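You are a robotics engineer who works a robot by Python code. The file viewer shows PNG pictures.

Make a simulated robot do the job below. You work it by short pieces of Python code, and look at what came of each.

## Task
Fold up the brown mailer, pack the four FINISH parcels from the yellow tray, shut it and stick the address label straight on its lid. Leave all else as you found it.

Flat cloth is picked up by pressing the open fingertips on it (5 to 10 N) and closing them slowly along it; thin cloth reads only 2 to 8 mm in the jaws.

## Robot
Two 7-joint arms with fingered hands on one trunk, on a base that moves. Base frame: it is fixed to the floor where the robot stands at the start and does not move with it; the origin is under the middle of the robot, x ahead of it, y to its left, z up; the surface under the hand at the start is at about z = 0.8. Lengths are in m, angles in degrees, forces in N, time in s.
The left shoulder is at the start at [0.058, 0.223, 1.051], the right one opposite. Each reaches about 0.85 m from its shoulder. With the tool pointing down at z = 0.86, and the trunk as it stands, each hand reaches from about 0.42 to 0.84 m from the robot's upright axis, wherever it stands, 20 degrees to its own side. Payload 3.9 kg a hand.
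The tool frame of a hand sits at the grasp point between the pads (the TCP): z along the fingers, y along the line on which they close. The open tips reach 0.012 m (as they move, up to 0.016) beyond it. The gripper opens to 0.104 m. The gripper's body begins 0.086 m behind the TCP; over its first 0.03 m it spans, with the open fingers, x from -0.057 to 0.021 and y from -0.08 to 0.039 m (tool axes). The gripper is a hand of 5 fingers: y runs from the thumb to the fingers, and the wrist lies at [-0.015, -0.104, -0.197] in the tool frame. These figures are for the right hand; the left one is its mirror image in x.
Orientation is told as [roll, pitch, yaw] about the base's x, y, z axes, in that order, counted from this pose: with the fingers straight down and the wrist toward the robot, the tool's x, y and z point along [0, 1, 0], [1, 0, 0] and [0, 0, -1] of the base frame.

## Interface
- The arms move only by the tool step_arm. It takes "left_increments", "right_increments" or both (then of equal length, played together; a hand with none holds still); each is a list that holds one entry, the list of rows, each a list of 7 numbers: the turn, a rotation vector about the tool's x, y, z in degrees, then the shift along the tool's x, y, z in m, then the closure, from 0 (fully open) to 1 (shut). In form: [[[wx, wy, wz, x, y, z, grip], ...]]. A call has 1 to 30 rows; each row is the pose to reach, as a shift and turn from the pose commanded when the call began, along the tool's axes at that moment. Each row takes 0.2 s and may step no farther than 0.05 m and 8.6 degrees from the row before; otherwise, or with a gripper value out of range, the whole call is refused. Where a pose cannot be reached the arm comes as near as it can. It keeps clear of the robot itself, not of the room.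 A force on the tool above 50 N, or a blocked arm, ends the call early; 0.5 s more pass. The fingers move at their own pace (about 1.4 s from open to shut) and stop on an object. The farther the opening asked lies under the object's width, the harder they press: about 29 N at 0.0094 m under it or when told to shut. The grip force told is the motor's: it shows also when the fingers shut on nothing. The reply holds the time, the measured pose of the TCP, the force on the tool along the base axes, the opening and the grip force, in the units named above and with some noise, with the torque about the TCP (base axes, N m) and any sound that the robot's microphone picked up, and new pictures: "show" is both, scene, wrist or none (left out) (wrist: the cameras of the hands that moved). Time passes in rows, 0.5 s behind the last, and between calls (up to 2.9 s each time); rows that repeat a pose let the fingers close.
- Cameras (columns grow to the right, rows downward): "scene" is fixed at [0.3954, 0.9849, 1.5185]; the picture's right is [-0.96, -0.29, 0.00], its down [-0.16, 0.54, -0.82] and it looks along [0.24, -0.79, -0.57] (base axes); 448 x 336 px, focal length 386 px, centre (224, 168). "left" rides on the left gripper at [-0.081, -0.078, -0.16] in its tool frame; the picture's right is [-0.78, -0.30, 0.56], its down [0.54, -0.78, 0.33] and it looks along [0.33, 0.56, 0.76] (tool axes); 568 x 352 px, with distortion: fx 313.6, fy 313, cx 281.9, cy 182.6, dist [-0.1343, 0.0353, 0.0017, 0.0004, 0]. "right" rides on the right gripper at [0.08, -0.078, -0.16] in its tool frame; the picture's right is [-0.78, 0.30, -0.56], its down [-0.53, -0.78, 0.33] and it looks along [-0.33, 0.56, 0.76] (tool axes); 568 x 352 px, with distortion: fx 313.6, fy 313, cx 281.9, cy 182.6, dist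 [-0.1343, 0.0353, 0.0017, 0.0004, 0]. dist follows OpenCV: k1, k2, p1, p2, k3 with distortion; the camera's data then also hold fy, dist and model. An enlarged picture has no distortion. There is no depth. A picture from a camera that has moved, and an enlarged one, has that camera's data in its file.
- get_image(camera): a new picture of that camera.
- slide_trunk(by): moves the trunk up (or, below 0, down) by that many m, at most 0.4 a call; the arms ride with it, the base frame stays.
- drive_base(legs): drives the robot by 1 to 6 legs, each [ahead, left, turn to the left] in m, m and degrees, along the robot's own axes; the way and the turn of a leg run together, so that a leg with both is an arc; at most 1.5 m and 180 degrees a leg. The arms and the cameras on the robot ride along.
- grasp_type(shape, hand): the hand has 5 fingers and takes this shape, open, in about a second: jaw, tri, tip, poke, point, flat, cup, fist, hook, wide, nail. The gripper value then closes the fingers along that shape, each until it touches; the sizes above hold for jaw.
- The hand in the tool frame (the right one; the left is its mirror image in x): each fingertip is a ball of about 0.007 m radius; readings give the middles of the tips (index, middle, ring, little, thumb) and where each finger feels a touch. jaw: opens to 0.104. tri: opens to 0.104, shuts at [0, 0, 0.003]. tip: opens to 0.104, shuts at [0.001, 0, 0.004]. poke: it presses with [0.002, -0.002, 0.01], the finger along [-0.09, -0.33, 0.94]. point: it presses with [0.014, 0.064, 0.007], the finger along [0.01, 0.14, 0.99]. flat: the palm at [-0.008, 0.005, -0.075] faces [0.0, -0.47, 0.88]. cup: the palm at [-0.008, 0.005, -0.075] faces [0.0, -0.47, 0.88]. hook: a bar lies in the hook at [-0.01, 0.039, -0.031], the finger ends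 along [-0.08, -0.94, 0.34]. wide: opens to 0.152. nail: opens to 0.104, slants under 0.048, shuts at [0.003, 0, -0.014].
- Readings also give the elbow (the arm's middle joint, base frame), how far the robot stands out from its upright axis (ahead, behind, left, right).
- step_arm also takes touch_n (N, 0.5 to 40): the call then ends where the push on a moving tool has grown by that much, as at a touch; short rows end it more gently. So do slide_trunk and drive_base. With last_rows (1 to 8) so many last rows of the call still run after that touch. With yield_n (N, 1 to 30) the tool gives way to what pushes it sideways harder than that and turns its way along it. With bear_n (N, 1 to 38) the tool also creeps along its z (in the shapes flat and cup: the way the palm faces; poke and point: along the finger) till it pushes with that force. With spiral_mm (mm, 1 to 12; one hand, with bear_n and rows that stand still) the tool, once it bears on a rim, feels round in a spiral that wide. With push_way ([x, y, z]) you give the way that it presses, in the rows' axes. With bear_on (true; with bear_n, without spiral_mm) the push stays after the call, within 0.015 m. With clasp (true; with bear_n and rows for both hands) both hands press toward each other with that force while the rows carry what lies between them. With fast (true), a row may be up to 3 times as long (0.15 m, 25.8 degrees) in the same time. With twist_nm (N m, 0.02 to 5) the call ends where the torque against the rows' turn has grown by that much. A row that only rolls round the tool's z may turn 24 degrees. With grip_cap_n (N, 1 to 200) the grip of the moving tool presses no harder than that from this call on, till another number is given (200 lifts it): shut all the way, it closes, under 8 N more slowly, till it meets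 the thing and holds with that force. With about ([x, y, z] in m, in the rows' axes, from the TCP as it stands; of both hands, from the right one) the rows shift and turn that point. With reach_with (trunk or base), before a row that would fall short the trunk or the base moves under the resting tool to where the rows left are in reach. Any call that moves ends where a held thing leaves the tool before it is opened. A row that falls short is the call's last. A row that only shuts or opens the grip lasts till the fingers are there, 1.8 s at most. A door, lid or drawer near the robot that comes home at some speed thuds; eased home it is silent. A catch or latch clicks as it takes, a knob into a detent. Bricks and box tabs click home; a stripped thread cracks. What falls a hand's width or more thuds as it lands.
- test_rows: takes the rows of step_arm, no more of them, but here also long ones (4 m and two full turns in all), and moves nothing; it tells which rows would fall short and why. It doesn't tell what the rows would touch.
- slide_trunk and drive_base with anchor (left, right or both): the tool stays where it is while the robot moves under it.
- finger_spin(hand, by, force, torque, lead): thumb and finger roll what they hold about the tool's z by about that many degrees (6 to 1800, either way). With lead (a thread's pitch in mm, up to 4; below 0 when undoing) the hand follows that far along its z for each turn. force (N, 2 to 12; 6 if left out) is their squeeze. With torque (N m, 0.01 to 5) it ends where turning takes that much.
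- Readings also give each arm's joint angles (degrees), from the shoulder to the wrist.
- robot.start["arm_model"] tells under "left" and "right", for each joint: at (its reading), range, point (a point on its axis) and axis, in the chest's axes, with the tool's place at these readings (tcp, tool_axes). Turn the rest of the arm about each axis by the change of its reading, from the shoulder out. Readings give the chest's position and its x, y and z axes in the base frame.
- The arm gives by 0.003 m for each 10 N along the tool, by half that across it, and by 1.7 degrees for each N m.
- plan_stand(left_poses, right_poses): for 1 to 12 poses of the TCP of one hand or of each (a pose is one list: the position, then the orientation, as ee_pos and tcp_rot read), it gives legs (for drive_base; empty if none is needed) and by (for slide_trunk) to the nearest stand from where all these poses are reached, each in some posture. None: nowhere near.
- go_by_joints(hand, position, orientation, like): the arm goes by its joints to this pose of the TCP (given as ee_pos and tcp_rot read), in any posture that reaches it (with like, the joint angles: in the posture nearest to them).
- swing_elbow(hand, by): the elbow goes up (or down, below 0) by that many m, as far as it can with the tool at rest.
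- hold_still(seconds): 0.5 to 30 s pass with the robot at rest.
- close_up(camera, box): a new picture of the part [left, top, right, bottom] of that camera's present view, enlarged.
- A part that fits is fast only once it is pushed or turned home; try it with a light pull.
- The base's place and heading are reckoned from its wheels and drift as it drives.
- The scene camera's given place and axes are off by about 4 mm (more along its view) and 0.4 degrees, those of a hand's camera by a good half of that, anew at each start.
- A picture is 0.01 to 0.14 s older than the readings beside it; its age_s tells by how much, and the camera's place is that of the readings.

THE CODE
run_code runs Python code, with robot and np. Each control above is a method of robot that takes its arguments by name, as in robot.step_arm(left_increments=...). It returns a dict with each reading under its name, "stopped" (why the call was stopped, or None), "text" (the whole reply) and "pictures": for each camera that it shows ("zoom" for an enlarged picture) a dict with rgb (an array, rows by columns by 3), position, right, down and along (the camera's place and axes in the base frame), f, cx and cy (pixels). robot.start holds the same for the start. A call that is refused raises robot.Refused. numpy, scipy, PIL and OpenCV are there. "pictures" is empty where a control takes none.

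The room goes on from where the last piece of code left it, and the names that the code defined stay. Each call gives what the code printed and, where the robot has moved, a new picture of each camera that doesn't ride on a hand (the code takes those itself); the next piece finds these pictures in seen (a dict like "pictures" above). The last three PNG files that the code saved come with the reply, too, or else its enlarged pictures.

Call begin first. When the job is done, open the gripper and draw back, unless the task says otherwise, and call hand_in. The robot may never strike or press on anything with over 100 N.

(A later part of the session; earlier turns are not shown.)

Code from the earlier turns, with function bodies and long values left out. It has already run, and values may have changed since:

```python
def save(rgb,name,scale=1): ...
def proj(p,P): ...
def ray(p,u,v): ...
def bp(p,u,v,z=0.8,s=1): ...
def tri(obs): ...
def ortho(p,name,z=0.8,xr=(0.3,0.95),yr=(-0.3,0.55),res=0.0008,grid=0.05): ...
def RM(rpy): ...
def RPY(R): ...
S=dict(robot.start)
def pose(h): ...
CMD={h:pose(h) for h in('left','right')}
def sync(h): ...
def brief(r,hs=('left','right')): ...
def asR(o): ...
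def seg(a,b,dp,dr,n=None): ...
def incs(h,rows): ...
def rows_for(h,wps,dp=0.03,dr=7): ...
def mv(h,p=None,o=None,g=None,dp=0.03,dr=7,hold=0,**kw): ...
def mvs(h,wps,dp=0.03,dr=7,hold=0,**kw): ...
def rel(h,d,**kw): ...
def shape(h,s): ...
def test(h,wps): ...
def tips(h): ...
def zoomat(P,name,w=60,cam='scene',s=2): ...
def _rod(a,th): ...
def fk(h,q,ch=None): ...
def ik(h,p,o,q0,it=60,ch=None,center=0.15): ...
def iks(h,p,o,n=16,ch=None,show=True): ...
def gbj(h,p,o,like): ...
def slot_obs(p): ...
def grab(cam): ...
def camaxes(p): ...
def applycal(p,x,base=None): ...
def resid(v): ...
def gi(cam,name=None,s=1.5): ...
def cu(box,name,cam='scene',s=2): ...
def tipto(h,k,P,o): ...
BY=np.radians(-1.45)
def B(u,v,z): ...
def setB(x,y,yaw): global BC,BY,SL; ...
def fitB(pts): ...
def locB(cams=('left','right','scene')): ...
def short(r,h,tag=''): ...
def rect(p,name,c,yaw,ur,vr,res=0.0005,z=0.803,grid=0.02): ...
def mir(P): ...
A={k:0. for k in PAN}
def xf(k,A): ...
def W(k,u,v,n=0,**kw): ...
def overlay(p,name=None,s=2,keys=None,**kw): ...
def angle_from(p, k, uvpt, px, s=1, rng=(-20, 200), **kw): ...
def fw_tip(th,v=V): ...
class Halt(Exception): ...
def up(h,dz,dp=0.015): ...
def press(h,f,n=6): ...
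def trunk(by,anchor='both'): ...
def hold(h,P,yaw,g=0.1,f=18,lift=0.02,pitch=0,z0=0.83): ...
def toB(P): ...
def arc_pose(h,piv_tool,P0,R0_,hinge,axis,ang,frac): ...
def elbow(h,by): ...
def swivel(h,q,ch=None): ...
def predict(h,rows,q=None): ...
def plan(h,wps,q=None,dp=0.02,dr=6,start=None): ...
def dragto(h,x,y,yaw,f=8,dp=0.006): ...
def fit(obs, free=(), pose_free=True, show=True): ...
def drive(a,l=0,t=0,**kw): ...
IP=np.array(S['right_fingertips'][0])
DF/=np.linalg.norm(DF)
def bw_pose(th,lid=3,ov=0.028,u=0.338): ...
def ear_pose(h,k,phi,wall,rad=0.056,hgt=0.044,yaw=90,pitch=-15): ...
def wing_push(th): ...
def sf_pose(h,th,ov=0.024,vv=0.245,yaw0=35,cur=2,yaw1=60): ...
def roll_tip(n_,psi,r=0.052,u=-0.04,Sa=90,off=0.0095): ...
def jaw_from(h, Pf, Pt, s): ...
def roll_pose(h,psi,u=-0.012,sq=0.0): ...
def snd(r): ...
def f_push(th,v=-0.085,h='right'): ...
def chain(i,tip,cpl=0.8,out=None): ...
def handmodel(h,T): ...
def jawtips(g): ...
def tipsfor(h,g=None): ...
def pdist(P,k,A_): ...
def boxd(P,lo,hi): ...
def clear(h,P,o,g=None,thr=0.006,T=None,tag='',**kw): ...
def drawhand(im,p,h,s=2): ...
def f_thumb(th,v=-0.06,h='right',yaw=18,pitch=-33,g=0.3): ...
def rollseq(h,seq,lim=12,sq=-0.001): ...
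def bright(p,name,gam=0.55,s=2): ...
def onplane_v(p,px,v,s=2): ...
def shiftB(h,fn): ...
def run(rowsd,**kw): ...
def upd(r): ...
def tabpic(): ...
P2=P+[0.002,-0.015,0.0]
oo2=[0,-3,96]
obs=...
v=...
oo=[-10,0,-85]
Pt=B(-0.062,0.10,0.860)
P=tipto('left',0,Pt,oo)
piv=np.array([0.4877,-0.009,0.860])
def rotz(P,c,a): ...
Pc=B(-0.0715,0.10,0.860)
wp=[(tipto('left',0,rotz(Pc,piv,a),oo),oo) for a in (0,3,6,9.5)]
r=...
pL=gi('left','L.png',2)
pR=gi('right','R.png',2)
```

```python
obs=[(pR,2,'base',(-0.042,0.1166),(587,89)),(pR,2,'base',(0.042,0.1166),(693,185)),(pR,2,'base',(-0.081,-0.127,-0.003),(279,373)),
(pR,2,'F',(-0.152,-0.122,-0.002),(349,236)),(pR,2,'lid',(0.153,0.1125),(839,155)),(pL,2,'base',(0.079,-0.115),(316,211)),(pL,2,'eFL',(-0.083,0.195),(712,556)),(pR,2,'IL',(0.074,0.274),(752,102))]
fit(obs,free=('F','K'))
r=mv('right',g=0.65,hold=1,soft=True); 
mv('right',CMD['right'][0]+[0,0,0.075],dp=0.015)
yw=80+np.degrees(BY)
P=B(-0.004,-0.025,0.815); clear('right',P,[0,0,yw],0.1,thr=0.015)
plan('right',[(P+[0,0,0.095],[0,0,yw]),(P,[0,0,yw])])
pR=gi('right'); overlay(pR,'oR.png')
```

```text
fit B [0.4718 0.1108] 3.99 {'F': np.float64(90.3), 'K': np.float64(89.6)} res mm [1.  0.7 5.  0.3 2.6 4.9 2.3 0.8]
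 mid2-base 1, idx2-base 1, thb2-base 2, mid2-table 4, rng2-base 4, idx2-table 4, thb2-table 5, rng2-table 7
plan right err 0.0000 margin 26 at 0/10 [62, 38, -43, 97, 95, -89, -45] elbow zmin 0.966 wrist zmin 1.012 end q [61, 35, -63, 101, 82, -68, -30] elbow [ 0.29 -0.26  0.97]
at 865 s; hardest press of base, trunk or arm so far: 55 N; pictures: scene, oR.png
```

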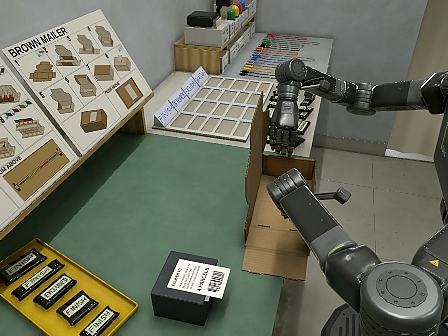

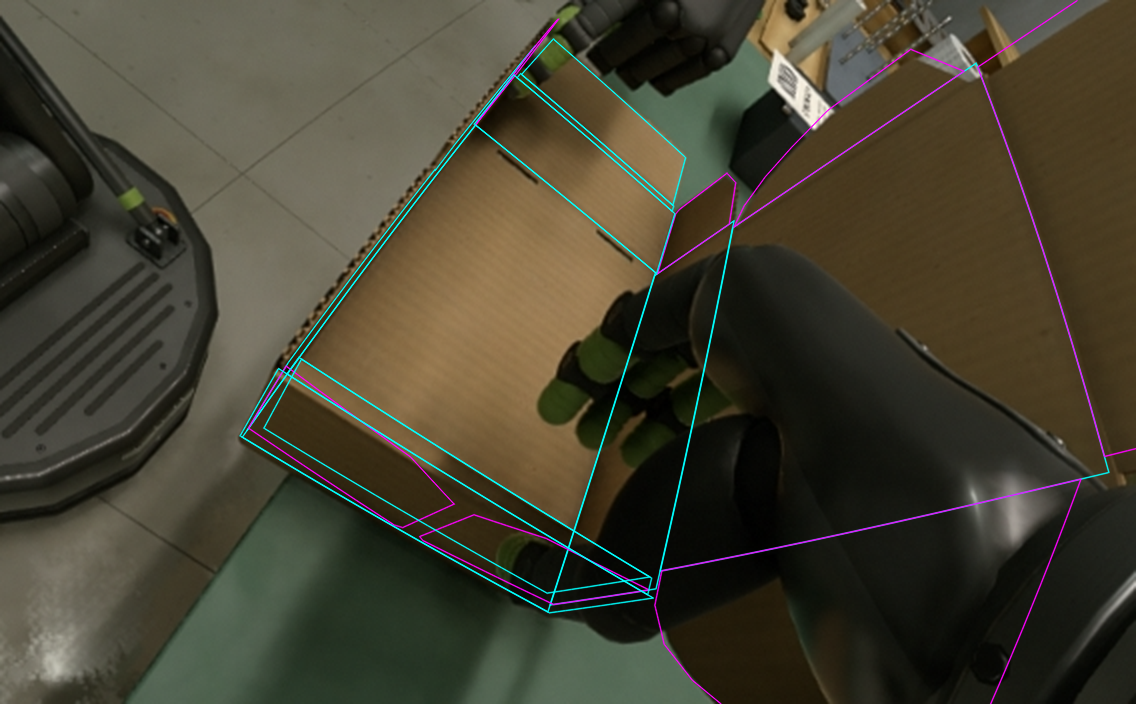

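```python
mv('right',P+[0,0,0.095],[0,0,yw],0.65)
mv('right',g=0.1)
hold('right',P,yw,0.1,20)
mv('left',CMD['left'][0]+[0.008,0,0.0]); mv('left',CMD['left'][0]+[0,0.02,0.07])
IPL=np.array(S['left_fingertips'][0]); print(IPL, IP)
A['F']=89;A['K']=89.5
for k,wall in (('eKL',A['K']),('eFL',A['F'])):
    for phi,yaw in ((-12,90),(0,90),(30,90),(60,80),(90,68),(122,65)) if k=='eKL' else ((-12,90),(0,90),(30,90),(60,90),(90,90),(122,90)):
        P_,o_=ear_pose('left',k,phi,wall,yaw=yaw); clear('left',P_,o_,T=S['left_fingertips'],tag='%s %d'%(k,phi),**{k:max(phi,0)})
        q,e,m=ik('left',P_,o_,S['left_joint angles']); print('      ',q.round(),round(e,4),round(m),fk('left',q)[2][3].round(2))
```

```text
press r [0.4689, 0.0851, 0.8125] F [-1.18, -2.22, 16.64] [None, [-0.0072, 0.055, 0.0119], None, None, [0.0007, -0.059, 0.0093]]  
[-0.0141  0.0615  0.0003] [ 0.0141  0.0659 -0.001 ]
eKL -12 clear
       [ 57.  39. -42.  67. 105. -80. -74.] 0.0 35 [0.28 0.56 0.97]
eKL 0 idx2-eKL 0, idx1-eKL 0
       [ 56.  41. -42.  70. 106. -80. -73.] 0.0 35 [0.27 0.57 0.97]
eKL 30 idx2-eKL 2, idx1-eKL 5
       [ 51.  45. -40.  80. 106. -77. -69.] 0.0 38 [0.24 0.59 0.96]
eKL 60 idx2-eKL 3
       [ 42.  52. -38.  97. 102. -64. -54.] 0.0 47 [0.2  0.62 0.96]
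eKL 90 idx2-eKL 4
       [ 49.  61. -56. 111.  92. -42. -31.] 0.0 33 [0.19 0.64 1.  ]
eKL 122 idx2-eKL 4
       [ 54.  59. -63. 114.  81. -39. -17.] 0.0 30 [0.21 0.63 1.  ]
eFL -12 clear
       [ 29.  70. -38. 117. 112. -56. -62.] 0.0 27 [0.13 0.67 1.01]
eFL 0 idx1-eFL -2, idx2-eFL -2
       [ 29.  68. -36. 115. 112. -59. -62.] 0.0 29 [0.13 0.66 1.  ]
eFL 30 idx2-eFL 2, idx1-eFL 2
       [ 33.  62. -35. 109. 109. -64. -62.] 0.0 35 [0.15 0.65 0.98]
eFL 60 idx2-eFL 4
       [ 38.  57. -38. 105. 107. -66. -60.] 0.0 39 [0.18 0.63 0.97]
eFL 90 idx2-eFL 4
       [ 42.  53. -42. 103. 104. -65. -57.] 0.0 41 [0.2  0.62 0.96]
eFL 122 idx2-eFL 3
       [ 45.  50. -46. 105. 101. -63. -52.] 0.0 39 [0.21 0.61 0.96]
at 875 s; hardest press of base, trunk or arm so far: 55 N; pictures: scene
```

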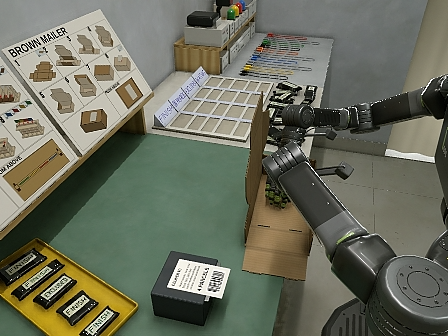

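```python
shape('left','point'); print(S['left_fingertips'],S.get('right_still pressing with'),S['right_wrist_force'])
def pathclear(h,wps,T=None,g=None,thr=0.008,dp=0.015,**kw):
    worst={}
    import io,contextlib
    for p,R,gg in rows_for(h,wps,dp,7):
        with contextlib.redirect_stdout(io.StringIO()):
            res=clear(h,p,R,g=gg if T is None else None,T=T,thr=thr,**kw)
        for k,d in res.items():
            if d<worst.get(k,(1,))[0]: worst[k]=(d,p.round(3))
    print('path:',', '.join('%s-%s %.0f@%s'%(a,b,d*1000,p.tolist()) for (a,b),(d,p) in sorted(worst.items(),key=lambda x:x[1][0])[:8]) or 'clear')
o_=[0,-15,-90+np.degrees(BY)]
T_=S['left_fingertips']
wps=[(tipto('left',0,B(-0.02,0.215,0.915),o_),o_),(tipto('left',0,B(0.03,0.215,0.885),o_),o_),(tipto('left',0,B(0.105,0.215,0.875),o_),o_),ear_pose('left','eKL',-16,A['K'])]
pathclear('left',wps,T=T_,thr=0.02); plan('left',wps);
```

```text
[[-0.0141, 0.0615, 0.0003], [0.0102, -0.0068, -0.057], [0.0252, -0.0091, -0.0632], [0.0373, -0.0099, -0.0666], [-0.0181, 0.0308, -0.0271]] 20 [-0.5, -3.6, 19.8]
path: idx2-eKL 15@[0.573, 0.353, 0.827], idx1-eKL 15@[0.573, 0.353, 0.827], thb2-eKL 18@[0.573, 0.353, 0.827]
plan left err 0.0000 margin 34 at 0/16 [86, 60, -79, 110, 117, -67, -38] elbow zmin 0.989 wrist zmin 0.991 end q [63, 42, -53, 65, 113, -76, -76] elbow [0.28 0.57 0.99]
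at 875 s; hardest press of base, trunk or arm so far: 55 N; pictures: scene
```

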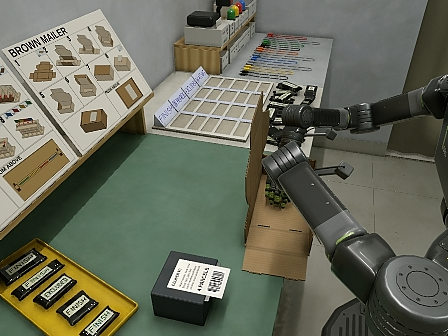

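```python
IP_R=IP.copy(); IP=IPL*[-1,1,1]
wps[-1]=ear_pose('left','eKL',-16,A['K'])
mvs('left',wps,dp=0.02)
for phi,yaw in ((0,90),(15,90),(30,90),(45,85),(60,80),(75,74),(90,68),(105,66),(122,65)):
    r=mv('left',*ear_pose('left','eKL',phi,A['K'],yaw=yaw),dp=0.006,dr=3,hold=2); short(r,'left',phi); print('    hold',r['right_mean force'],r['right_torque'])
    if np.linalg.norm(r['left_mean force'])>6: break
    if phi==45: pL=gi('left','L.png',1.5)
pR=gi('right','R.png',1.5); pL=gi('left','L2.png',1.5)
```

```text
0 l [0.5572, 0.3519, 0.8299] F [-0.06, -0.42, 0.24] None  
    hold [-2.37, -4.09, 20.65] [0.61, -0.15, 0.07]
15 l [0.5447, 0.353, 0.8284] F [0.87, 0.44, 0.42] [[-0.0203, 0.0652, 0.0007], None, None, None, None]  
    hold [-2.3, -3.1, 20.61] [0.34, -0.11, 0.04]
30 l [0.5303, 0.3492, 0.8305] F [1.14, 0.31, 0.37] [[-0.019, 0.0677, 0.0055], None, None, None, None]  
    hold [-1.96, -3.77, 20.31] [0.45, -0.13, 0.08]
45 l [0.5127, 0.3419, 0.8306] F [0.77, 0.72, -0.02] [[-0.0184, 0.0678, 0.0053], None, None, None, None]  
    hold [-1.63, -4.12, 20.8] [0.43, -0.11, 0.08]
60 l [0.4955, 0.3307, 0.8299] F [0.49, 0.95, 0.19] [[-0.0181, 0.0666, 0.005], None, None, None, None]  
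    hold [-1.59, -3.91, 20.54] [0.44, -0.12, 0.08]
75 l [0.4824, 0.3173, 0.8291] F [0.49, 0.98, -0.95] [[-0.0189, 0.0702, 0.0056], None, None, None, None]  
    hold [-1.31, -3.79, 20.35] [0.44, -0.14, 0.08]
90 l [0.4735, 0.3025, 0.83] F [-0.06, 0.8, 0.18] [[-0.0191, 0.0677, 0.006], None, None, None, None]  
    hold [-1.31, -2.94, 20.32] [0.47, -0.15, 0.06]
105 l [0.472, 0.2874, 0.8302] F [-0.19, 0.63, -0.49] [[-0.0182, 0.0687, 0.0047], None, None, None, None]  
    hold [-1.57, -3.28, 20.62] [0.4, -0.1, 0.07]
122 l [0.4756, 0.2702, 0.8302] F [-0.21, 0.58, -0.24] [[-0.0095, 0.0689, 0.0052], None, None, None, None]  
    hold [-0.65, -3.31, 19.76] [0.57, -0.2, 0.01]
at 891 s; hardest press of base, trunk or arm so far: 55 N; pictures: scene, L.png, R.png, L2.png
```

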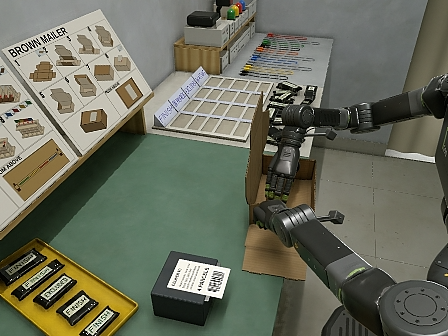

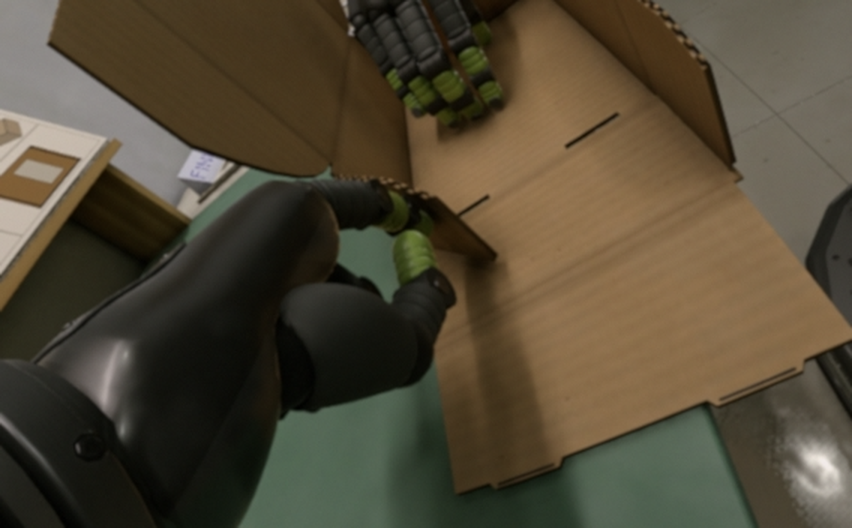

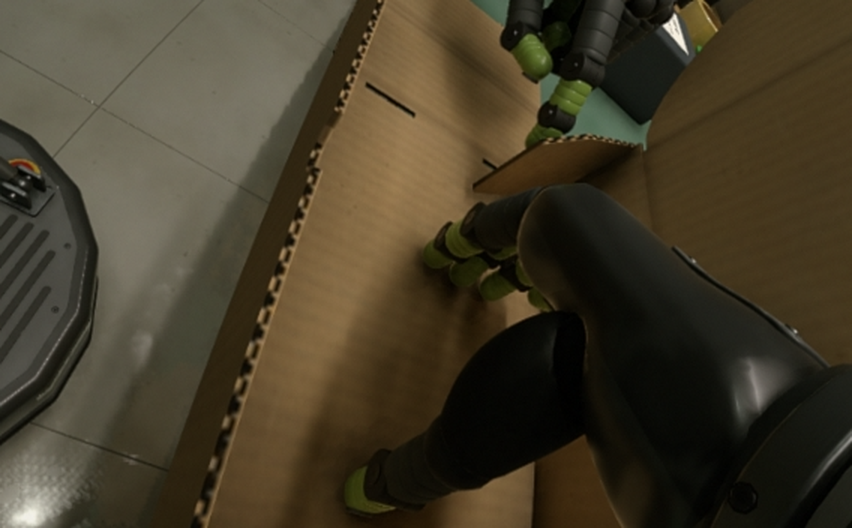

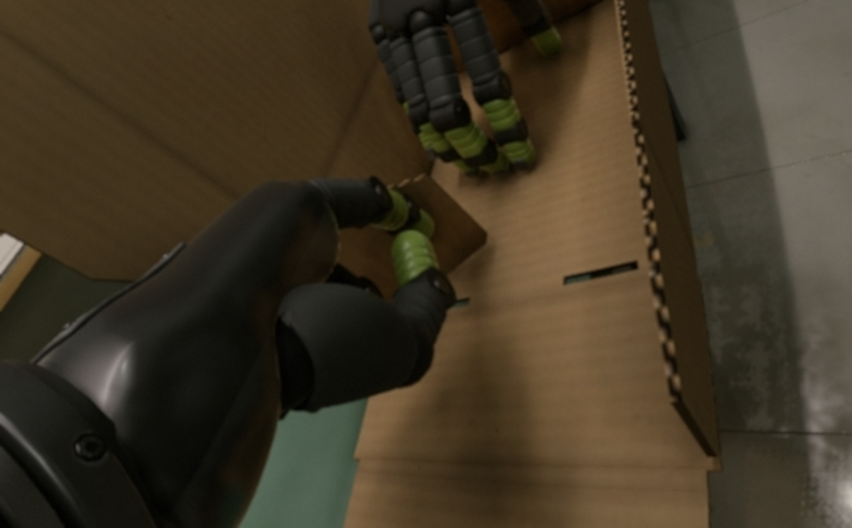

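```python
mvs('left',[ear_pose('left','eKL',95,A['K'],yaw=68),ear_pose('left','eKL',70,A['K'],yaw=76)],dp=0.008)
A['eKL']=87
wps=[(tipto('left',0,B(0.0,0.225,0.855),o_),o_),(tipto('left',0,B(-0.105,0.225,0.85),o_),o_),ear_pose('left','eFL',-16,A['F'])]
pathclear('left',wps,T=T_,thr=0.012); plan('left',wps);
mvs('left',wps,dp=0.015)
pL=gi('left'); overlay(pL,'oL.png',1.5)
for phi in (0,15,30,45,60,75,90,105,122):
    r=mv('left',*ear_pose('left','eFL',phi,A['F']),dp=0.006,dr=3,hold=2); short(r,'left',phi); print('    hold',r['right_mean force'],r['right_torque'])
    if np.linalg.norm(r['left_mean force'])>6: break
pR=gi('right','R.png',1.5); pL=gi('left','L2.png',1.5)
```

```text
path: mid0-eFL 12@[0.366, 0.335, 0.829], mid1-eFL 12@[0.366, 0.335, 0.829]
plan left err 0.0000 margin 25 at 12/13 [45, 74, -58, 119, 117, -49, -65] elbow zmin 1.044 wrist zmin 0.993 end q [45, 74, -58, 119, 117, -49, -65] elbow [0.14 0.67 1.04]
0 l [0.379, 0.3403, 0.8295] F [0.28, 0.05, -0.04] None  
    hold [-0.67, -2.86, 19.94] [0.6, -0.16, 0.0]
15 l [0.3941, 0.3423, 0.8302] F [-0.38, 0.25, 0.0] [[-0.0061, 0.0625, -0.0165], None, None, None, None]  
    hold [-0.06, -2.89, 20.04] [0.28, -0.09, 0.06]
30 l [0.4094, 0.3394, 0.8297] F [-1.21, 0.31, 0.54] [[-0.0096, 0.0666, 0.003], None, None, None, None]  
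    hold [-0.58, -2.66, 19.67] [0.39, -0.16, 0.01]
45 l [0.4223, 0.3348, 0.8296] F [-0.87, 0.73, -0.11] [[-0.0109, 0.0689, 0.0051], None, None, None, None]  
    hold [-0.68, -3.25, 20.06] [0.5, -0.16, 0.05]
60 l [0.4344, 0.3244, 0.8307] F [-0.73, 0.76, -0.17] [[-0.0113, 0.0685, 0.0045], None, None, None, None]  
    hold [-0.84, -2.83, 19.32] [0.52, -0.15, -0.01]
75 l [0.4431, 0.3119, 0.83] F [-0.22, 0.78, 0.26] [[-0.0096, 0.0699, 0.005], None, None, None, None]  
    hold [-1.79, -2.88, 19.64] [0.56, -0.16, 0.04]
90 l [0.4484, 0.2988, 0.8304] F [-0.14, 1.18, -0.05] [[-0.0102, 0.0687, 0.0044], None, None, None, None]  
    hold [-1.53, -3.1, 20.04] [0.46, -0.16, 0.01]
105 l [0.4508, 0.2839, 0.8309] F [-0.04, 0.31, 0.25] [[-0.0183, 0.0676, 0.0055], None, None, None, None]  
    hold [-1.55, -3.19, 20.18] [0.46, -0.12, -0.01]
122 l [0.4479, 0.2656, 0.831] F [0.18, 1.21, -0.02] [[-0.0197, 0.0674, 0.0049], None, None, None, None]  
    hold [-1.58, -3.04, 19.79] [0.39, -0.12, 0.03]
at 909 s; hardest press of base, trunk or arm so far: 55 N; pictures: scene, oL.png, R.png, L2.png
```

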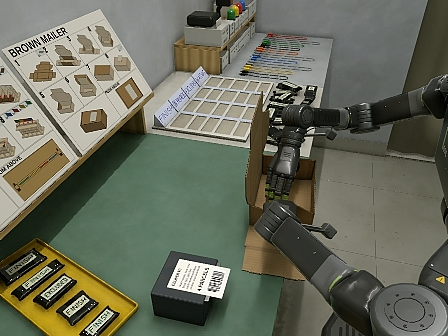

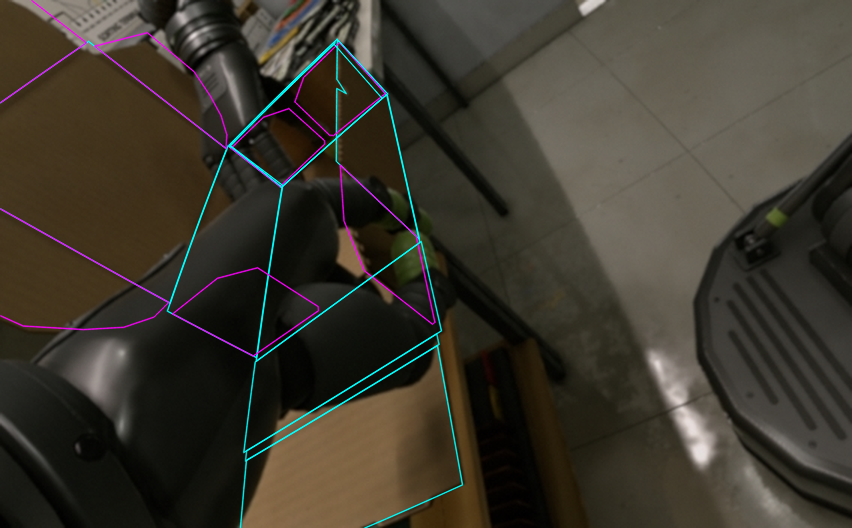

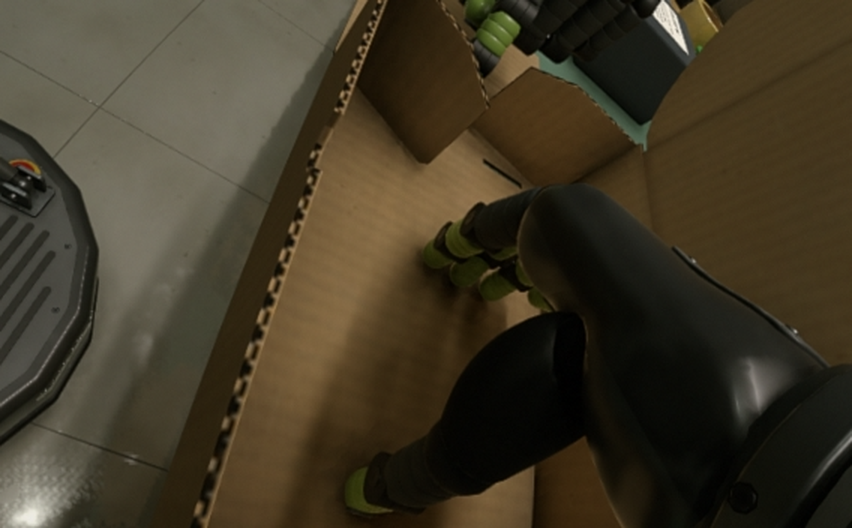

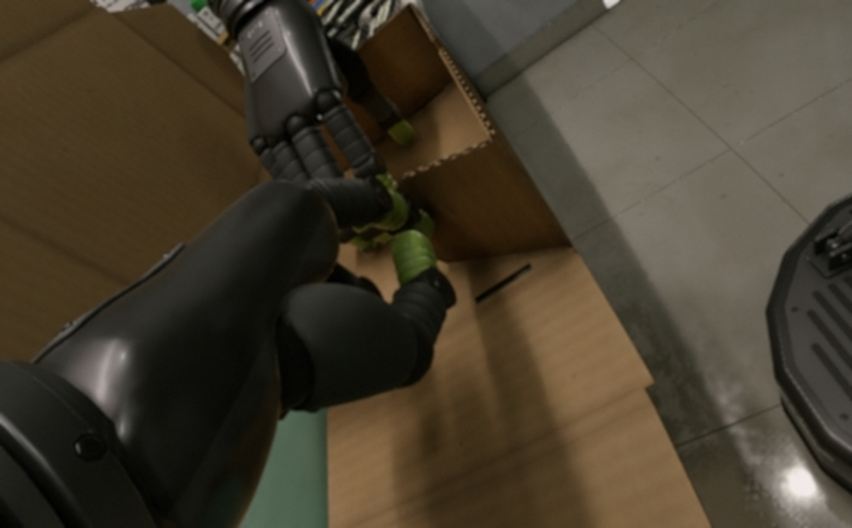

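```python
mvs('left',[ear_pose('left','eFL',95,A['F']),ear_pose('left','eFL',65,A['F'])],dp=0.008)
A['eFL']=87
mv('left',tipto('left',0,B(-0.04,0.19,0.90),[0,-15,-70]),[0,-15,-70])
pL=gi('left'); overlay(pL,'oL.png',2); pR=gi('right'); overlay(pR,'oR.png',2)
print(DF)
for dx in (0,-0.03,-0.06,-0.09):
    print('dx',dx)
    for th in (-8,0,20,40,60,80):
        P_,o_2=sf_pose('left',th)
        q,e,m=ik('left',P_-np.array([dx,0,0]),o_2,[75,30,-62,99,50,-85,30]); print('   ',th,P_.round(3),q.round(),round(e,4),round(m),fk('left',q)[2][3].round(2))
```

```text
[0.01003721 0.33122782 0.94349742]
dx 0
    -8 [0.35  0.381 0.737] [-16.  79. -34. 126. -73. -18. 125.] 0.0 18 [0.05 0.68 1.04]
    0 [0.351 0.382 0.754] [ -6.  85. -46. 128. -72. -22. 127.] 0.0 16 [0.07 0.69 1.07]
    20 [0.352 0.377 0.794] [ 13.  91. -61. 135. -63. -23. 122.] 0.0 9 [0.07 0.69 1.11]
    40 [0.357 0.358 0.83 ] [ 20.  92. -61. 141. -43. -23. 107.] 0.0 3 [0.07 0.69 1.11]
    60 [0.377 0.339 0.864] [ 29.  91. -56. 137.  14.  -5.  53.] 0.0 7 [0.08 0.69 1.11]
    80 [0.391 0.311 0.88 ] [ 22.  80. -37. 131. 105. -20. -38.] 0.0 13 [0.1  0.68 1.06]
dx -0.03
    -8 [0.35  0.381 0.737] [-21.  69. -19. 123. -33.  -6.  81.] 0.0 21 [0.03 0.67 1.  ]
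    0 [0.351 0.382 0.754] [-22.  73. -17. 125. -36.  -8.  87.] 0.0 19 [0.03 0.68 1.02]
    20 [0.352 0.377 0.794] [ -2.  86. -39. 131. -50. -17. 111.] 0.0 13 [0.07 0.69 1.08]
    40 [0.357 0.358 0.83 ] [ 12.  88. -48. 137. -28. -19.  93.] 0.0 7 [0.08 0.69 1.09]
    60 [0.377 0.339 0.864] [ 32.  86. -55. 132.  59.  -8.  10.] 0.0 12 [0.09 0.69 1.09]
    80 [0.391 0.311 0.88 ] [ 23.  73. -33. 126. 101. -28. -36.] 0.0 18 [0.11 0.67 1.02]
dx -0.06
    -8 [0.35  0.381 0.737] [ -8.  69. -28. 119. -17.  -6.  68.] 0.0 25 [0.05 0.67 0.99]
    0 [0.351 0.382 0.754] [ -8.  72. -27. 121. -17.  -7.  71.] 0.0 23 [0.05 0.67 1.01]
    20 [0.352 0.377 0.794] [ -3.  79. -30. 127. -18. -11.  79.] 0.0 17 [0.07 0.68 1.04]
    40 [0.357 0.358 0.83 ] [ 12.  82. -42. 133.  -5. -16.  71.] 0.0 11 [0.08 0.69 1.06]
    60 [0.377 0.339 0.864] [ 38.  81. -57. 127.  74. -12.  -5.] 0.0 17 [0.11 0.68 1.07]
    80 [0.391 0.311 0.88 ] [ 26.  66. -30. 120.  99. -36. -36.] 0.0 24 [0.13 0.66 0.99]
dx -0.09
    -8 [0.35  0.381 0.737] [  4.  69. -38. 115.  -2.  -6.  56.] 0.0 29 [0.08 0.66 0.99]
    0 [0.351 0.382 0.754] [  5.  71. -37. 117.  -1.  -7.  57.] 0.0 27 [0.08 0.67 1.  ]
    20 [0.352 0.377 0.794] [ 11.  76. -40. 123.   4. -10.  58.] 0.0 21 [0.09 0.68 1.03]
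    40 [0.357 0.358 0.83 ] [ 20.  78. -45. 128.  14. -16.  52.] 0.0 16 [0.1  0.68 1.04]
    60 [0.377 0.339 0.864] [ 41.  76. -55. 122.  83. -16. -13.] 0.0 22 [0.13 0.68 1.05]
    80 [0.391 0.311 0.88 ] [ 29.  59. -28. 114.  97. -42. -37.] 0.0 30 [0.15 0.64 0.96]
at 913 s; hardest press of base, trunk or arm so far: 55 N; pictures: scene, oL.png, oR.png
```

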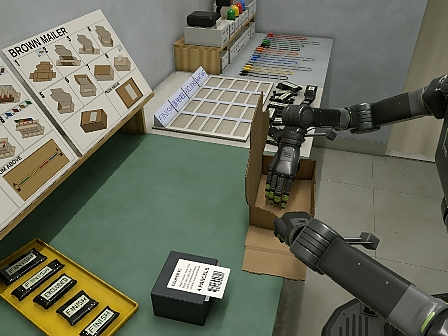

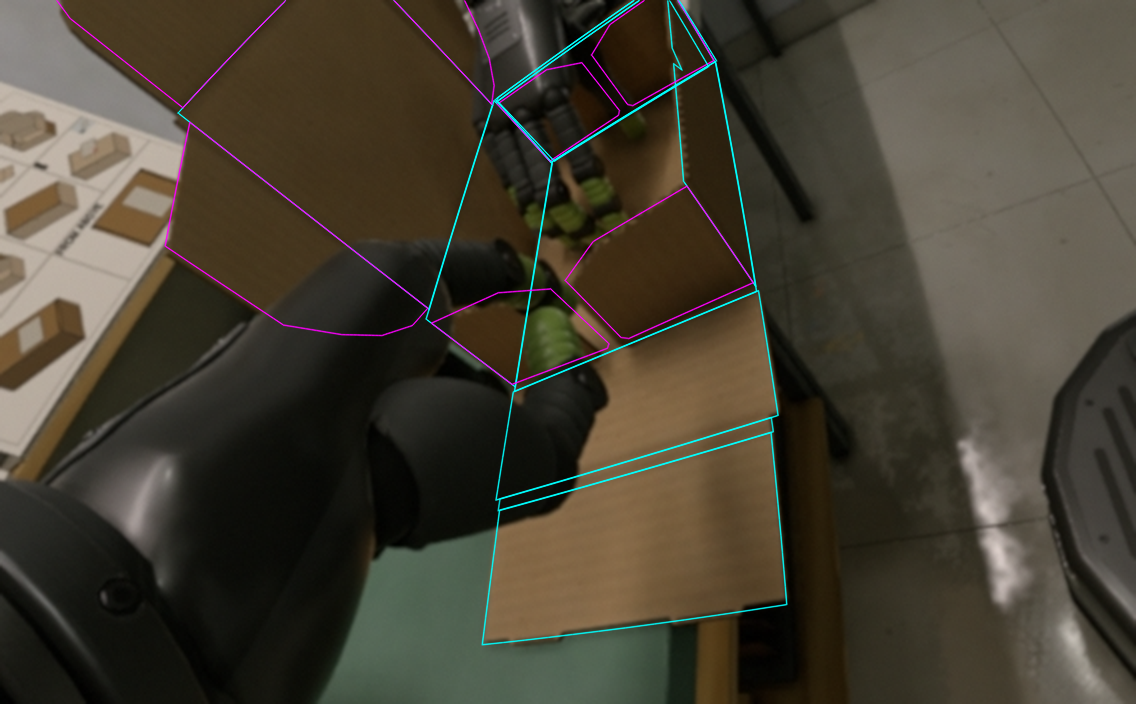

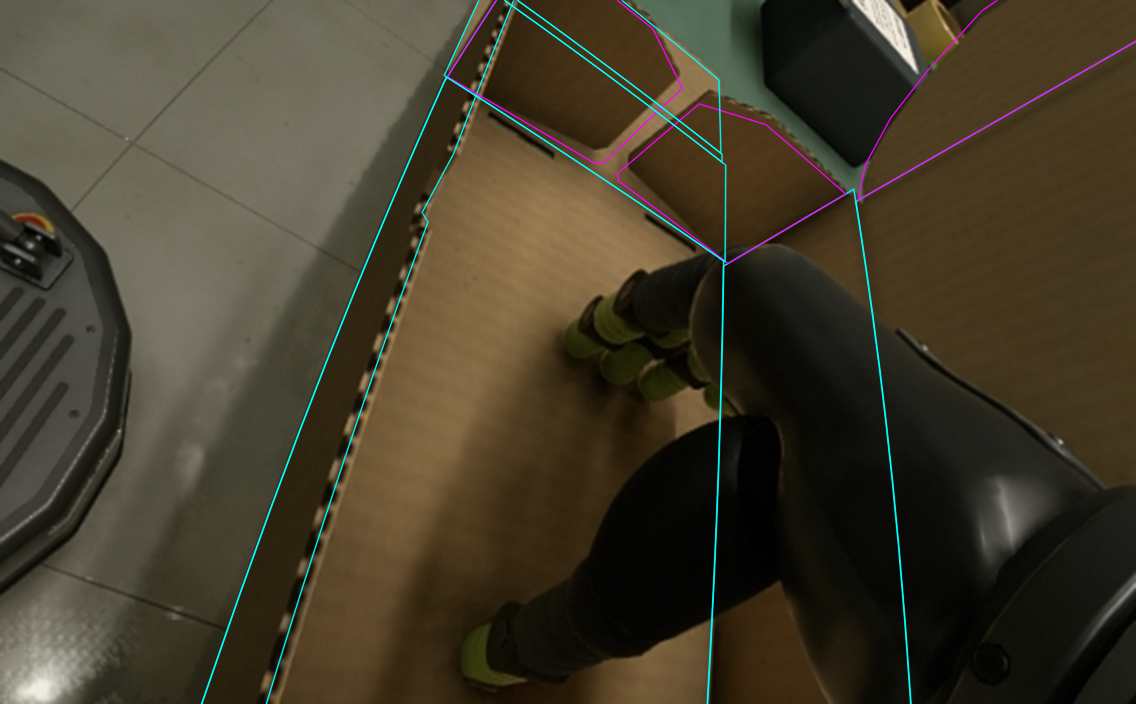

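```python
mvs('left',[ear_pose('left','eFL',65,A['F'])],dp=0.015)
r=mvs('left',[ear_pose('left','eFL',p,A['F']) for p in (90,110,122,133)],dp=0.006,dr=3,hold=3); short(r,'left')
mvs('left',[ear_pose('left','eFL',p,A['F']) for p in (110,90,72)],dp=0.008)
mvs('left',[ear_pose('left','eKL',68,A['K'],yaw=76)],dp=0.012)
r=mvs('left',[ear_pose('left','eKL',p,A['K'],yaw=y) for p,y in ((90,68),(110,65),(122,62),(134,60))],dp=0.006,dr=3,hold=3); short(r,'left')
mvs('left',[ear_pose('left','eKL',p,A['K'],yaw=y) for p,y in ((110,65),(90,68),(72,74))],dp=0.008)
mv('left',tipto('left',0,B(-0.04,0.19,0.90),[0,-15,-70]),[0,-15,-70])
pL=gi('left'); overlay(pL,'oL.png',2); pR=gi('right'); overlay(pR,'oR.png',2)
```

```text
l [0.4433, 0.2569, 0.8299] F [0.25, 0.65, -0.34] [[-0.0178, 0.0676, 0.0055], None, None, None, None]  
 l [0.4766, 0.2571, 0.8301] F [-0.51, 0.8, -0.33] [[-0.0106, 0.0678, 0.0047], None, None, None, None]
at 928 s; hardest press of base, trunk or arm so far: 55 N; pictures: scene, oL.png, oR.png
```

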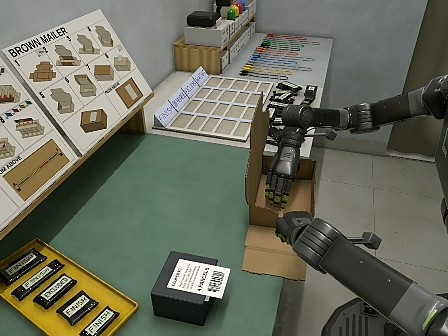

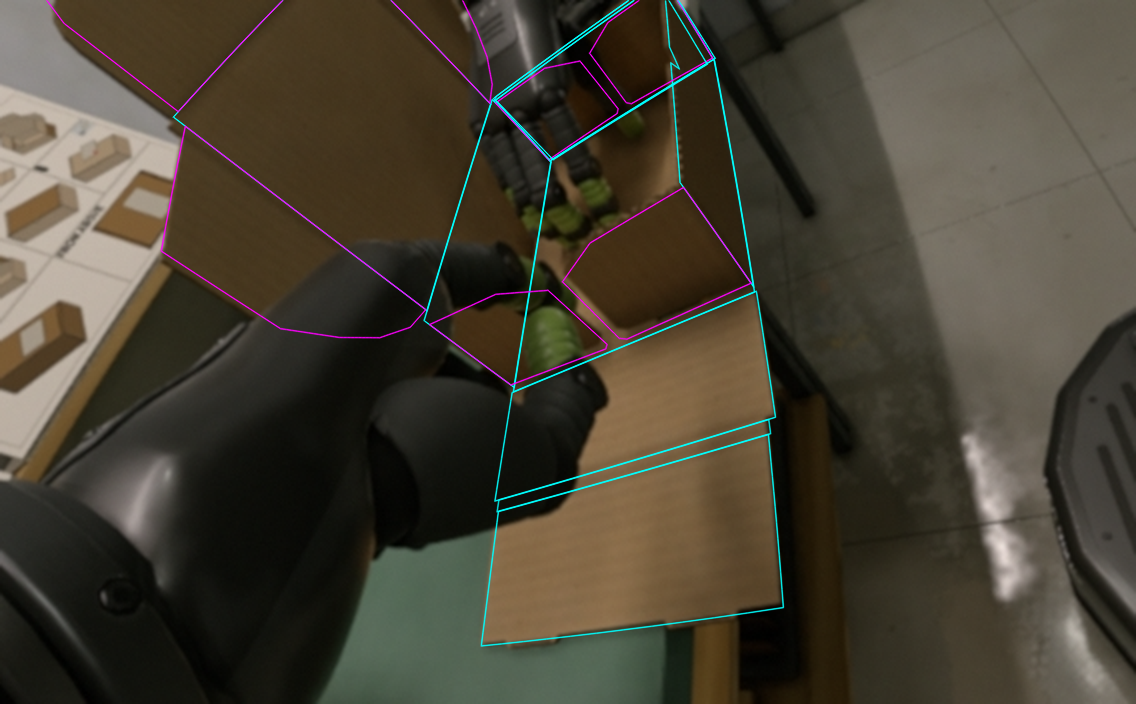

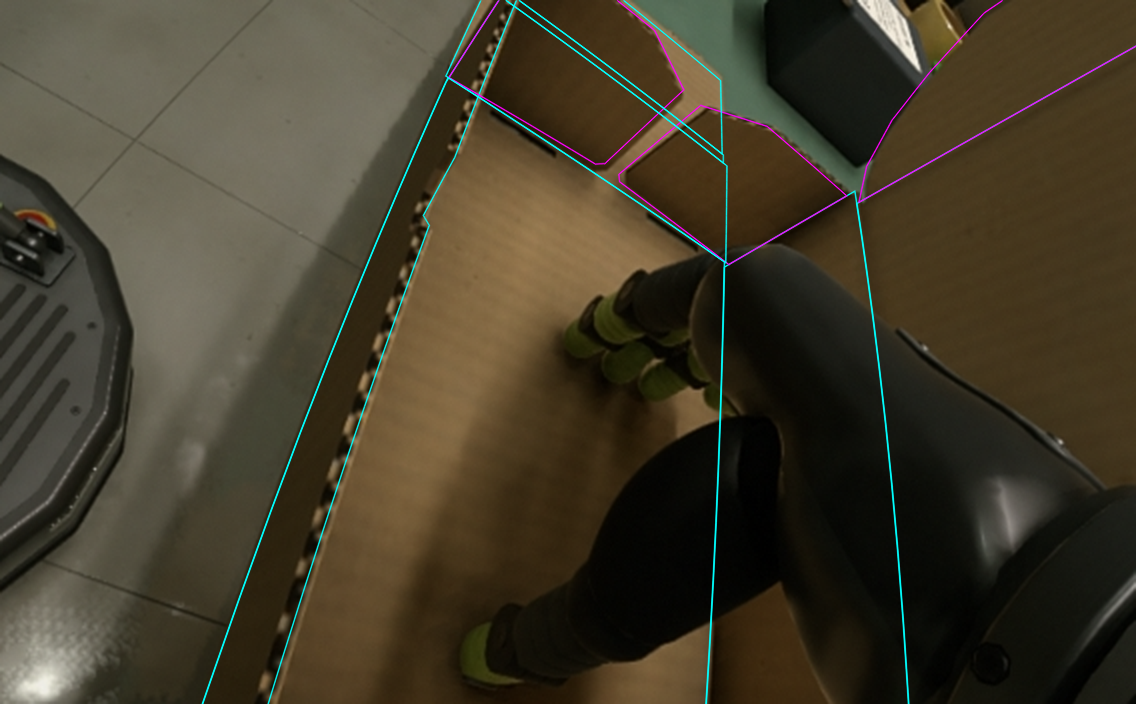

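```python
A['eFL']=90;A['eKL']=88
oo=[0,-30,-50]
wps=[(tipto('left',0,B(0.0,0.13,0.99),oo),oo),(tipto('left',0,W('lid',0.275,0.085,0.02),oo),oo),(tipto('left',0,W('lid',0.275,0.085,0.008,lid=-13),oo),oo)]
pathclear('left',wps,T=T_,thr=0.012,lid=-13); plan('left',wps)
mvs('left',wps[:2]); r=mvs('left',wps[2:],dp=0.006,hold=3); short(r,'left')
mvs('left',[wps[1],wps[0]],dp=0.015)
pL=gi('left'); overlay(pL,'oL.png',1.5,lid=-8); pS=gi('scene'); overlay(pS,'oS.png',2,lid=-8)
```

```text
path: idx2-lid -0@[0.541, 0.253, 0.965], rng0-wL 1@[0.541, 0.253, 0.965], rng1-wL 1@[0.541, 0.253, 0.965], lit1-wL 6@[0.541, 0.253, 0.965], lit2-wL 8@[0.541, 0.253, 0.965], idx1-lid 8@[0.541, 0.253, 0.965], mid0-wL 9@[0.541, 0.253, 0.965], mid1-wL 9@[0.541, 0.253, 0.965]
plan left err 0.0000 margin 10 at 5/12 [77, 79, -79, 134, 69, -21, 15] elbow zmin 1.068 wrist zmin 1.053 end q [79, 60, -76, 114, 76, -26, 8] elbow [0.23 0.64 1.07]
 l [0.5417, 0.2536, 0.9656] F [-0.78, -0.28, -0.11] [[-0.0096, 0.0691, 0.005], None, None, None, None]
at 936 s; hardest press of base, trunk or arm so far: 55 N; pictures: scene, oL.png, oS.png
```

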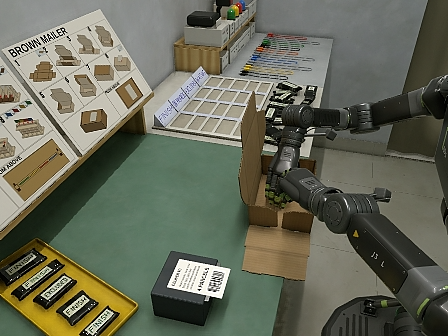

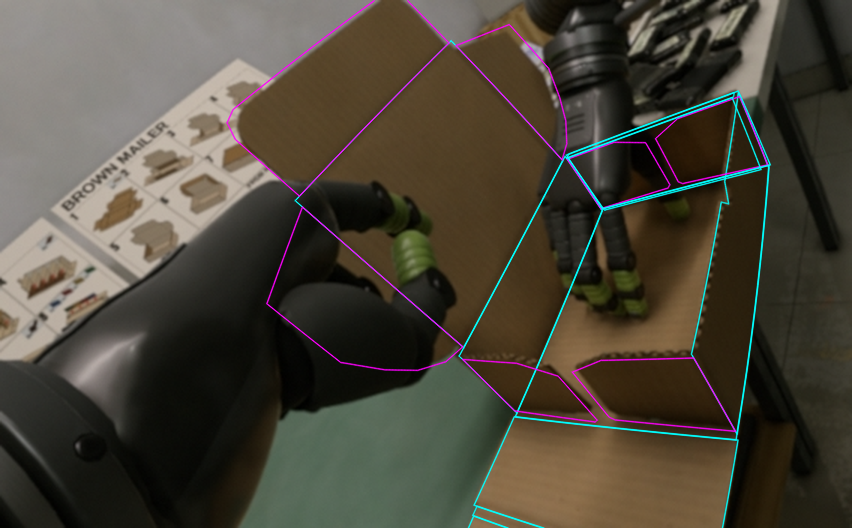

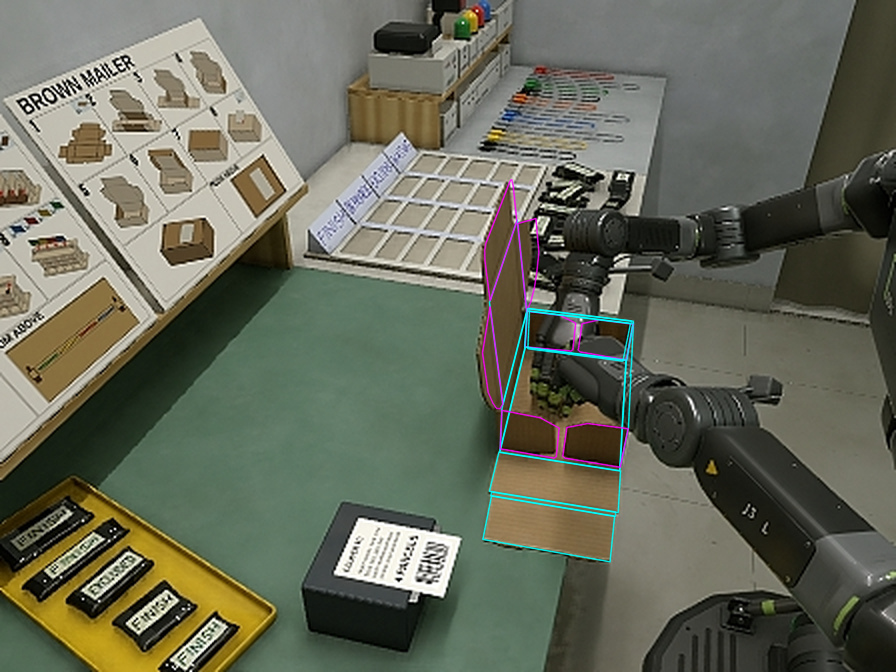

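```python
A['lid']=-8
shiftB('right',lambda: drive(-0.08,0,0,anchor='right'))
print(S.get('right_still pressing with'),S['right_wrist_force'],S['right_joint angles'],S['left_joint angles'],pose('left')[0])
P0_,o0_=sf_pose('left',-8)
d0=RM(o0_)@(DF*[-1,1,1])
pre=P0_+np.array([-0.04,0.0,0])
wps=[([0.33,0.36,0.90],[0,-28,-45]),(pre+[0,0,0.08],o0_),(pre,o0_),(P0_,o0_)]+[sf_pose('left',t) for t in (0,10,20,30,40,50,60,70,80)]
plan('left',wps); pathclear('left',wps[:4],T=T_,thr=0.012)
for t in (0,10,20,40,60,80): clear('left',*sf_pose('left',t),T=T_,tag=t,SL=t,PL=2,IL=2,thr=0.01)
```

```text
drive None [-0.0579, 0.1454, -0.6] [0.0619, 0.6836, 1.0956] [0.2316, -0.1979, 0.9422]
B shifted [-0.0018 -0.0005 -0.0002]
20 [0.3, -2.6, 20.5] [58.7, 23.4, -48.6, 80.4, 78.2, -76.9, -45.1] [80.3, 79.3, -82.2, 134.6, 69.0, -20.7, 15.3] [0.3568 0.2924 0.9581]
plan left err 0.0000 margin 1 at 31/33 [122, 67, -146, 118, 36, 10, 44] elbow zmin 1.044 wrist zmin 0.862 end q [122, 64, -145, 116, 29, 13, 52] elbow [0.13 0.65 1.17]
path: idx1-IL 1@[0.349, 0.38, 0.737], idx0-IL 6@[0.349, 0.38, 0.737], idx2-IL 7@[0.349, 0.38, 0.737]
0 idx1-IL -7, idx2-IL -7, mid0-IL 9, mid1-IL 9
10 idx1-IL -7, idx2-IL -7, idx0-IL 8
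20 idx1-IL -7, idx2-IL -7, idx0-IL 6
40 idx1-IL -7, idx2-IL -6, idx0-IL 2
60 idx1-IL -3, idx2-IL -3, idx0-IL 3
80 idx2-IL 0, idx1-IL 6
at 938 s; hardest press of base, trunk or arm so far: 55 N; pictures: scene
```

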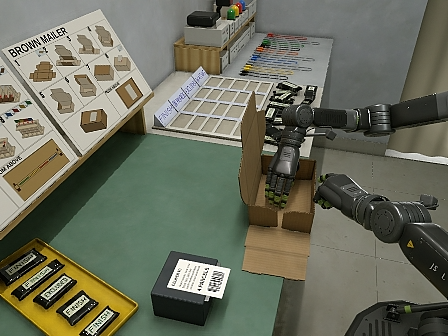

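```python
for y0,y1 in ((35,60),(45,62),(52,65),(58,68)):
    P0_,o0_=sf_pose('left',-10,yaw0=y0,yaw1=y1); pre=P0_+np.array([-0.04,0.0,0])
    wps=[([0.33,0.38,0.90],[0,-28,-y0]),(pre+[0,0,0.08],o0_),(pre,o0_),(P0_,o0_)]+[sf_pose('left',t,yaw0=y0,yaw1=y1) for t in (0,10,20,30,40,50,60,70,80)]
    o=plan('left',wps); pathclear('left',wps[:4],T=T_,thr=0.012)
    print([x[0].round().astype(int).tolist() for x in o[::6]])
    for t in (0,20,40,60): clear('left',*sf_pose('left',t,yaw0=y0,yaw1=y1),T=T_,tag=t,SL=t,PL=2,IL=2,thr=0.01)
```

```text
plan left err 0.0000 margin 1 at 33/35 [122, 66, -146, 118, 39, 10, 42] elbow zmin 1.038 wrist zmin 0.858 end q [122, 64, -146, 116, 31, 13, 50] elbow [0.13 0.65 1.17]
path: idx1-IL 4@[0.349, 0.379, 0.733], idx0-IL 6@[0.349, 0.379, 0.733], idx2-IL 11@[0.349, 0.379, 0.733]
[[77, 82, -82, 135, 65, -19, 18], [68, 94, -90, 138, 7, -13, 68], [52, 85, -97, 127, -61, -20, 123], [41, 79, -82, 119, -58, -15, 121], [49, 83, -81, 128, -24, -15, 92], [99, 78, -121, 124, 45, -3, 31]]
0 idx1-IL -7, idx2-IL -7, mid0-IL 9, mid1-IL 9
20 idx1-IL -7, idx2-IL -7, idx0-IL 6
40 idx1-IL -7, idx2-IL -6, idx0-IL 2
60 idx1-IL -3, idx2-IL -3, idx0-IL 3
plan left err 0.3597 margin 0 at 9/33 [124, 92, -147, 129, 164, -2, -102] elbow zmin 1.048 wrist zmin 0.938 end q [61, 72, -71, 114, 120, -25, -51] elbow [0.09 0.67 1.05]
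path: idx1-IL 3@[0.354, 0.383, 0.734], idx0-IL 5@[0.354, 0.383, 0.734], idx2-IL 10@[0.354, 0.383, 0.734], mid0-IL 12@[0.354, 0.383, 0.734]
[[78, 82, -83, 134, 72, -18, 10], [67, 94, -87, 131, 109, -6, -36], [127, 102, -147, 131, 160, -3, -105], [138, 101, -147, 128, 164, -3, -111], [83, 82, -114, 121, 81, 4, -12], [63, 78, -79, 119, 118, -14, -48]]
0 idx1-IL -7, idx2-IL -7, mid0-IL 5, mid1-IL 5, idx0-IL 9
20 idx1-IL -7, idx2-IL -7, idx0-IL 4
40 idx1-IL -7, idx2-IL -7, idx0-IL -1
60 idx1-IL -3, idx2-IL -3, idx0-IL 4
plan left err 0.0596 margin 0 at 9/33 [61, 89, -89, 123, 164, -12, -104] elbow zmin 0.940 wrist zmin 0.859 end q [27, 55, -23, 112, 100, -51, -43] elbow [0.07 0.63 0.94]
path: idx1-IL 3@[0.358, 0.385, 0.734], idx0-IL 4@[0.358, 0.385, 0.734], mid0-IL 9@[0.358, 0.385, 0.734], idx2-IL 10@[0.358, 0.385, 0.734]
[[79, 82, -84, 133, 78, -18, 4], [69, 92, -87, 127, 141, -15, -70], [5, 80, -37, 117, 160, -13, -104], [2, 65, -23, 108, 119, -26, -71], [2, 67, -16, 115, 106, -28, -52], [17, 61, -19, 115, 101, -42, -43]]
0 idx1-IL -6, idx2-IL -6, mid0-IL 3, mid1-IL 3, idx0-IL 9
20 idx1-IL -7, idx2-IL -7, idx0-IL 4
40 idx1-IL -7, idx2-IL -7, idx0-IL -3
60 idx1-IL -3, idx2-IL -3, idx0-IL 5
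plan left err 0.0078 margin 0 at 10/31 [48, 86, -77, 117, 164, -20, -104] elbow zmin 0.939 wrist zmin 0.860 end q [29, 54, -23, 109, 103, -54, -47] elbow [0.08 0.62 0.94]
path: idx1-IL 2@[0.362, 0.386, 0.735], idx0-IL 3@[0.362, 0.386, 0.735], mid0-IL 7@[0.362, 0.386, 0.735], idx2-IL 10@[0.362, 0.386, 0.735]
[[80, 82, -84, 133, 83, -18, -1], [65, 90, -82, 123, 147, -22, -78], [28, 81, -60, 113, 164, -20, -108], [9, 65, -29, 103, 127, -32, -79], [9, 65, -18, 112, 112, -37, -58], [29, 54, -23, 109, 103, -54, -47]]
0 idx1-IL -5, idx2-IL -5, mid0-IL 1, mid1-IL 1, idx0-IL 9
20 idx1-IL -6, idx2-IL -6, idx0-IL 3, mid0-IL 9
40 idx1-IL -8, idx2-IL -7, idx0-IL -4
60 idx1-IL -3, idx2-IL -3, idx0-IL 6
at 938 s; hardest press of base, trunk or arm so far: 55 N; pictures: none, as the robot has not moved
```

```python
mv('left',[0.34,0.37,0.92],[0,-18,-58]); print(S['left_joint angles'],S['left_elbow'])
elbow('left',-0.10)
y0,y1=50,64
P0_,o0_=sf_pose('left',-10,yaw0=y0,yaw1=y1); pre=P0_+np.array([-0.035,0.0,0])
wps=[(pre+[0,0,0.08],o0_),(pre,o0_),(P0_,o0_)]+[sf_pose('left',t,yaw0=y0,yaw1=y1) for t in (0,10,20,30,40,50,60,70,80)]
o=plan('left',wps); pathclear('left',wps[:3],T=T_,thr=0.012); print([x[0].round().astype(int).tolist() for x in o[::4]])
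```

```text
[80.8, 85.9, -82.7, 125.4, 111.9, -34.3, -33.0] [0.0246, 0.6935, 1.1068]
elbow left [0.0219, 0.6756, 1.0153] [15.6, 71.9, -7.9, 125.6, 98.5, -51.5, -25.9] None
plan left err 0.0000 margin 18 at 1/28 [-1, 71, 0, 126, 98, -42, -32] elbow zmin 0.881 wrist zmin 0.859 end q [22, 46, -12, 113, 92, -59, -40] elbow [0.07 0.6  0.9 ]
path: idx1-IL 3@[0.357, 0.384, 0.734], idx0-IL 4@[0.357, 0.384, 0.734], mid0-IL 9@[0.357, 0.384, 0.734], idx2-IL 10@[0.357, 0.384, 0.734]
[[7, 72, -4, 125, 99, -46, -30], [-15, 62, 6, 124, 97, -37, -43], [-16, 49, 2, 115, 97, -38, -59], [-6, 45, -2, 108, 95, -43, -60], [-6, 48, 1, 113, 92, -44, -51], [-2, 49, 1, 118, 87, -46, -41], [9, 50, -4, 117, 89, -52, -38]]
at 942 s; hardest press of base, trunk or arm so far: 55 N; pictures: scene
```

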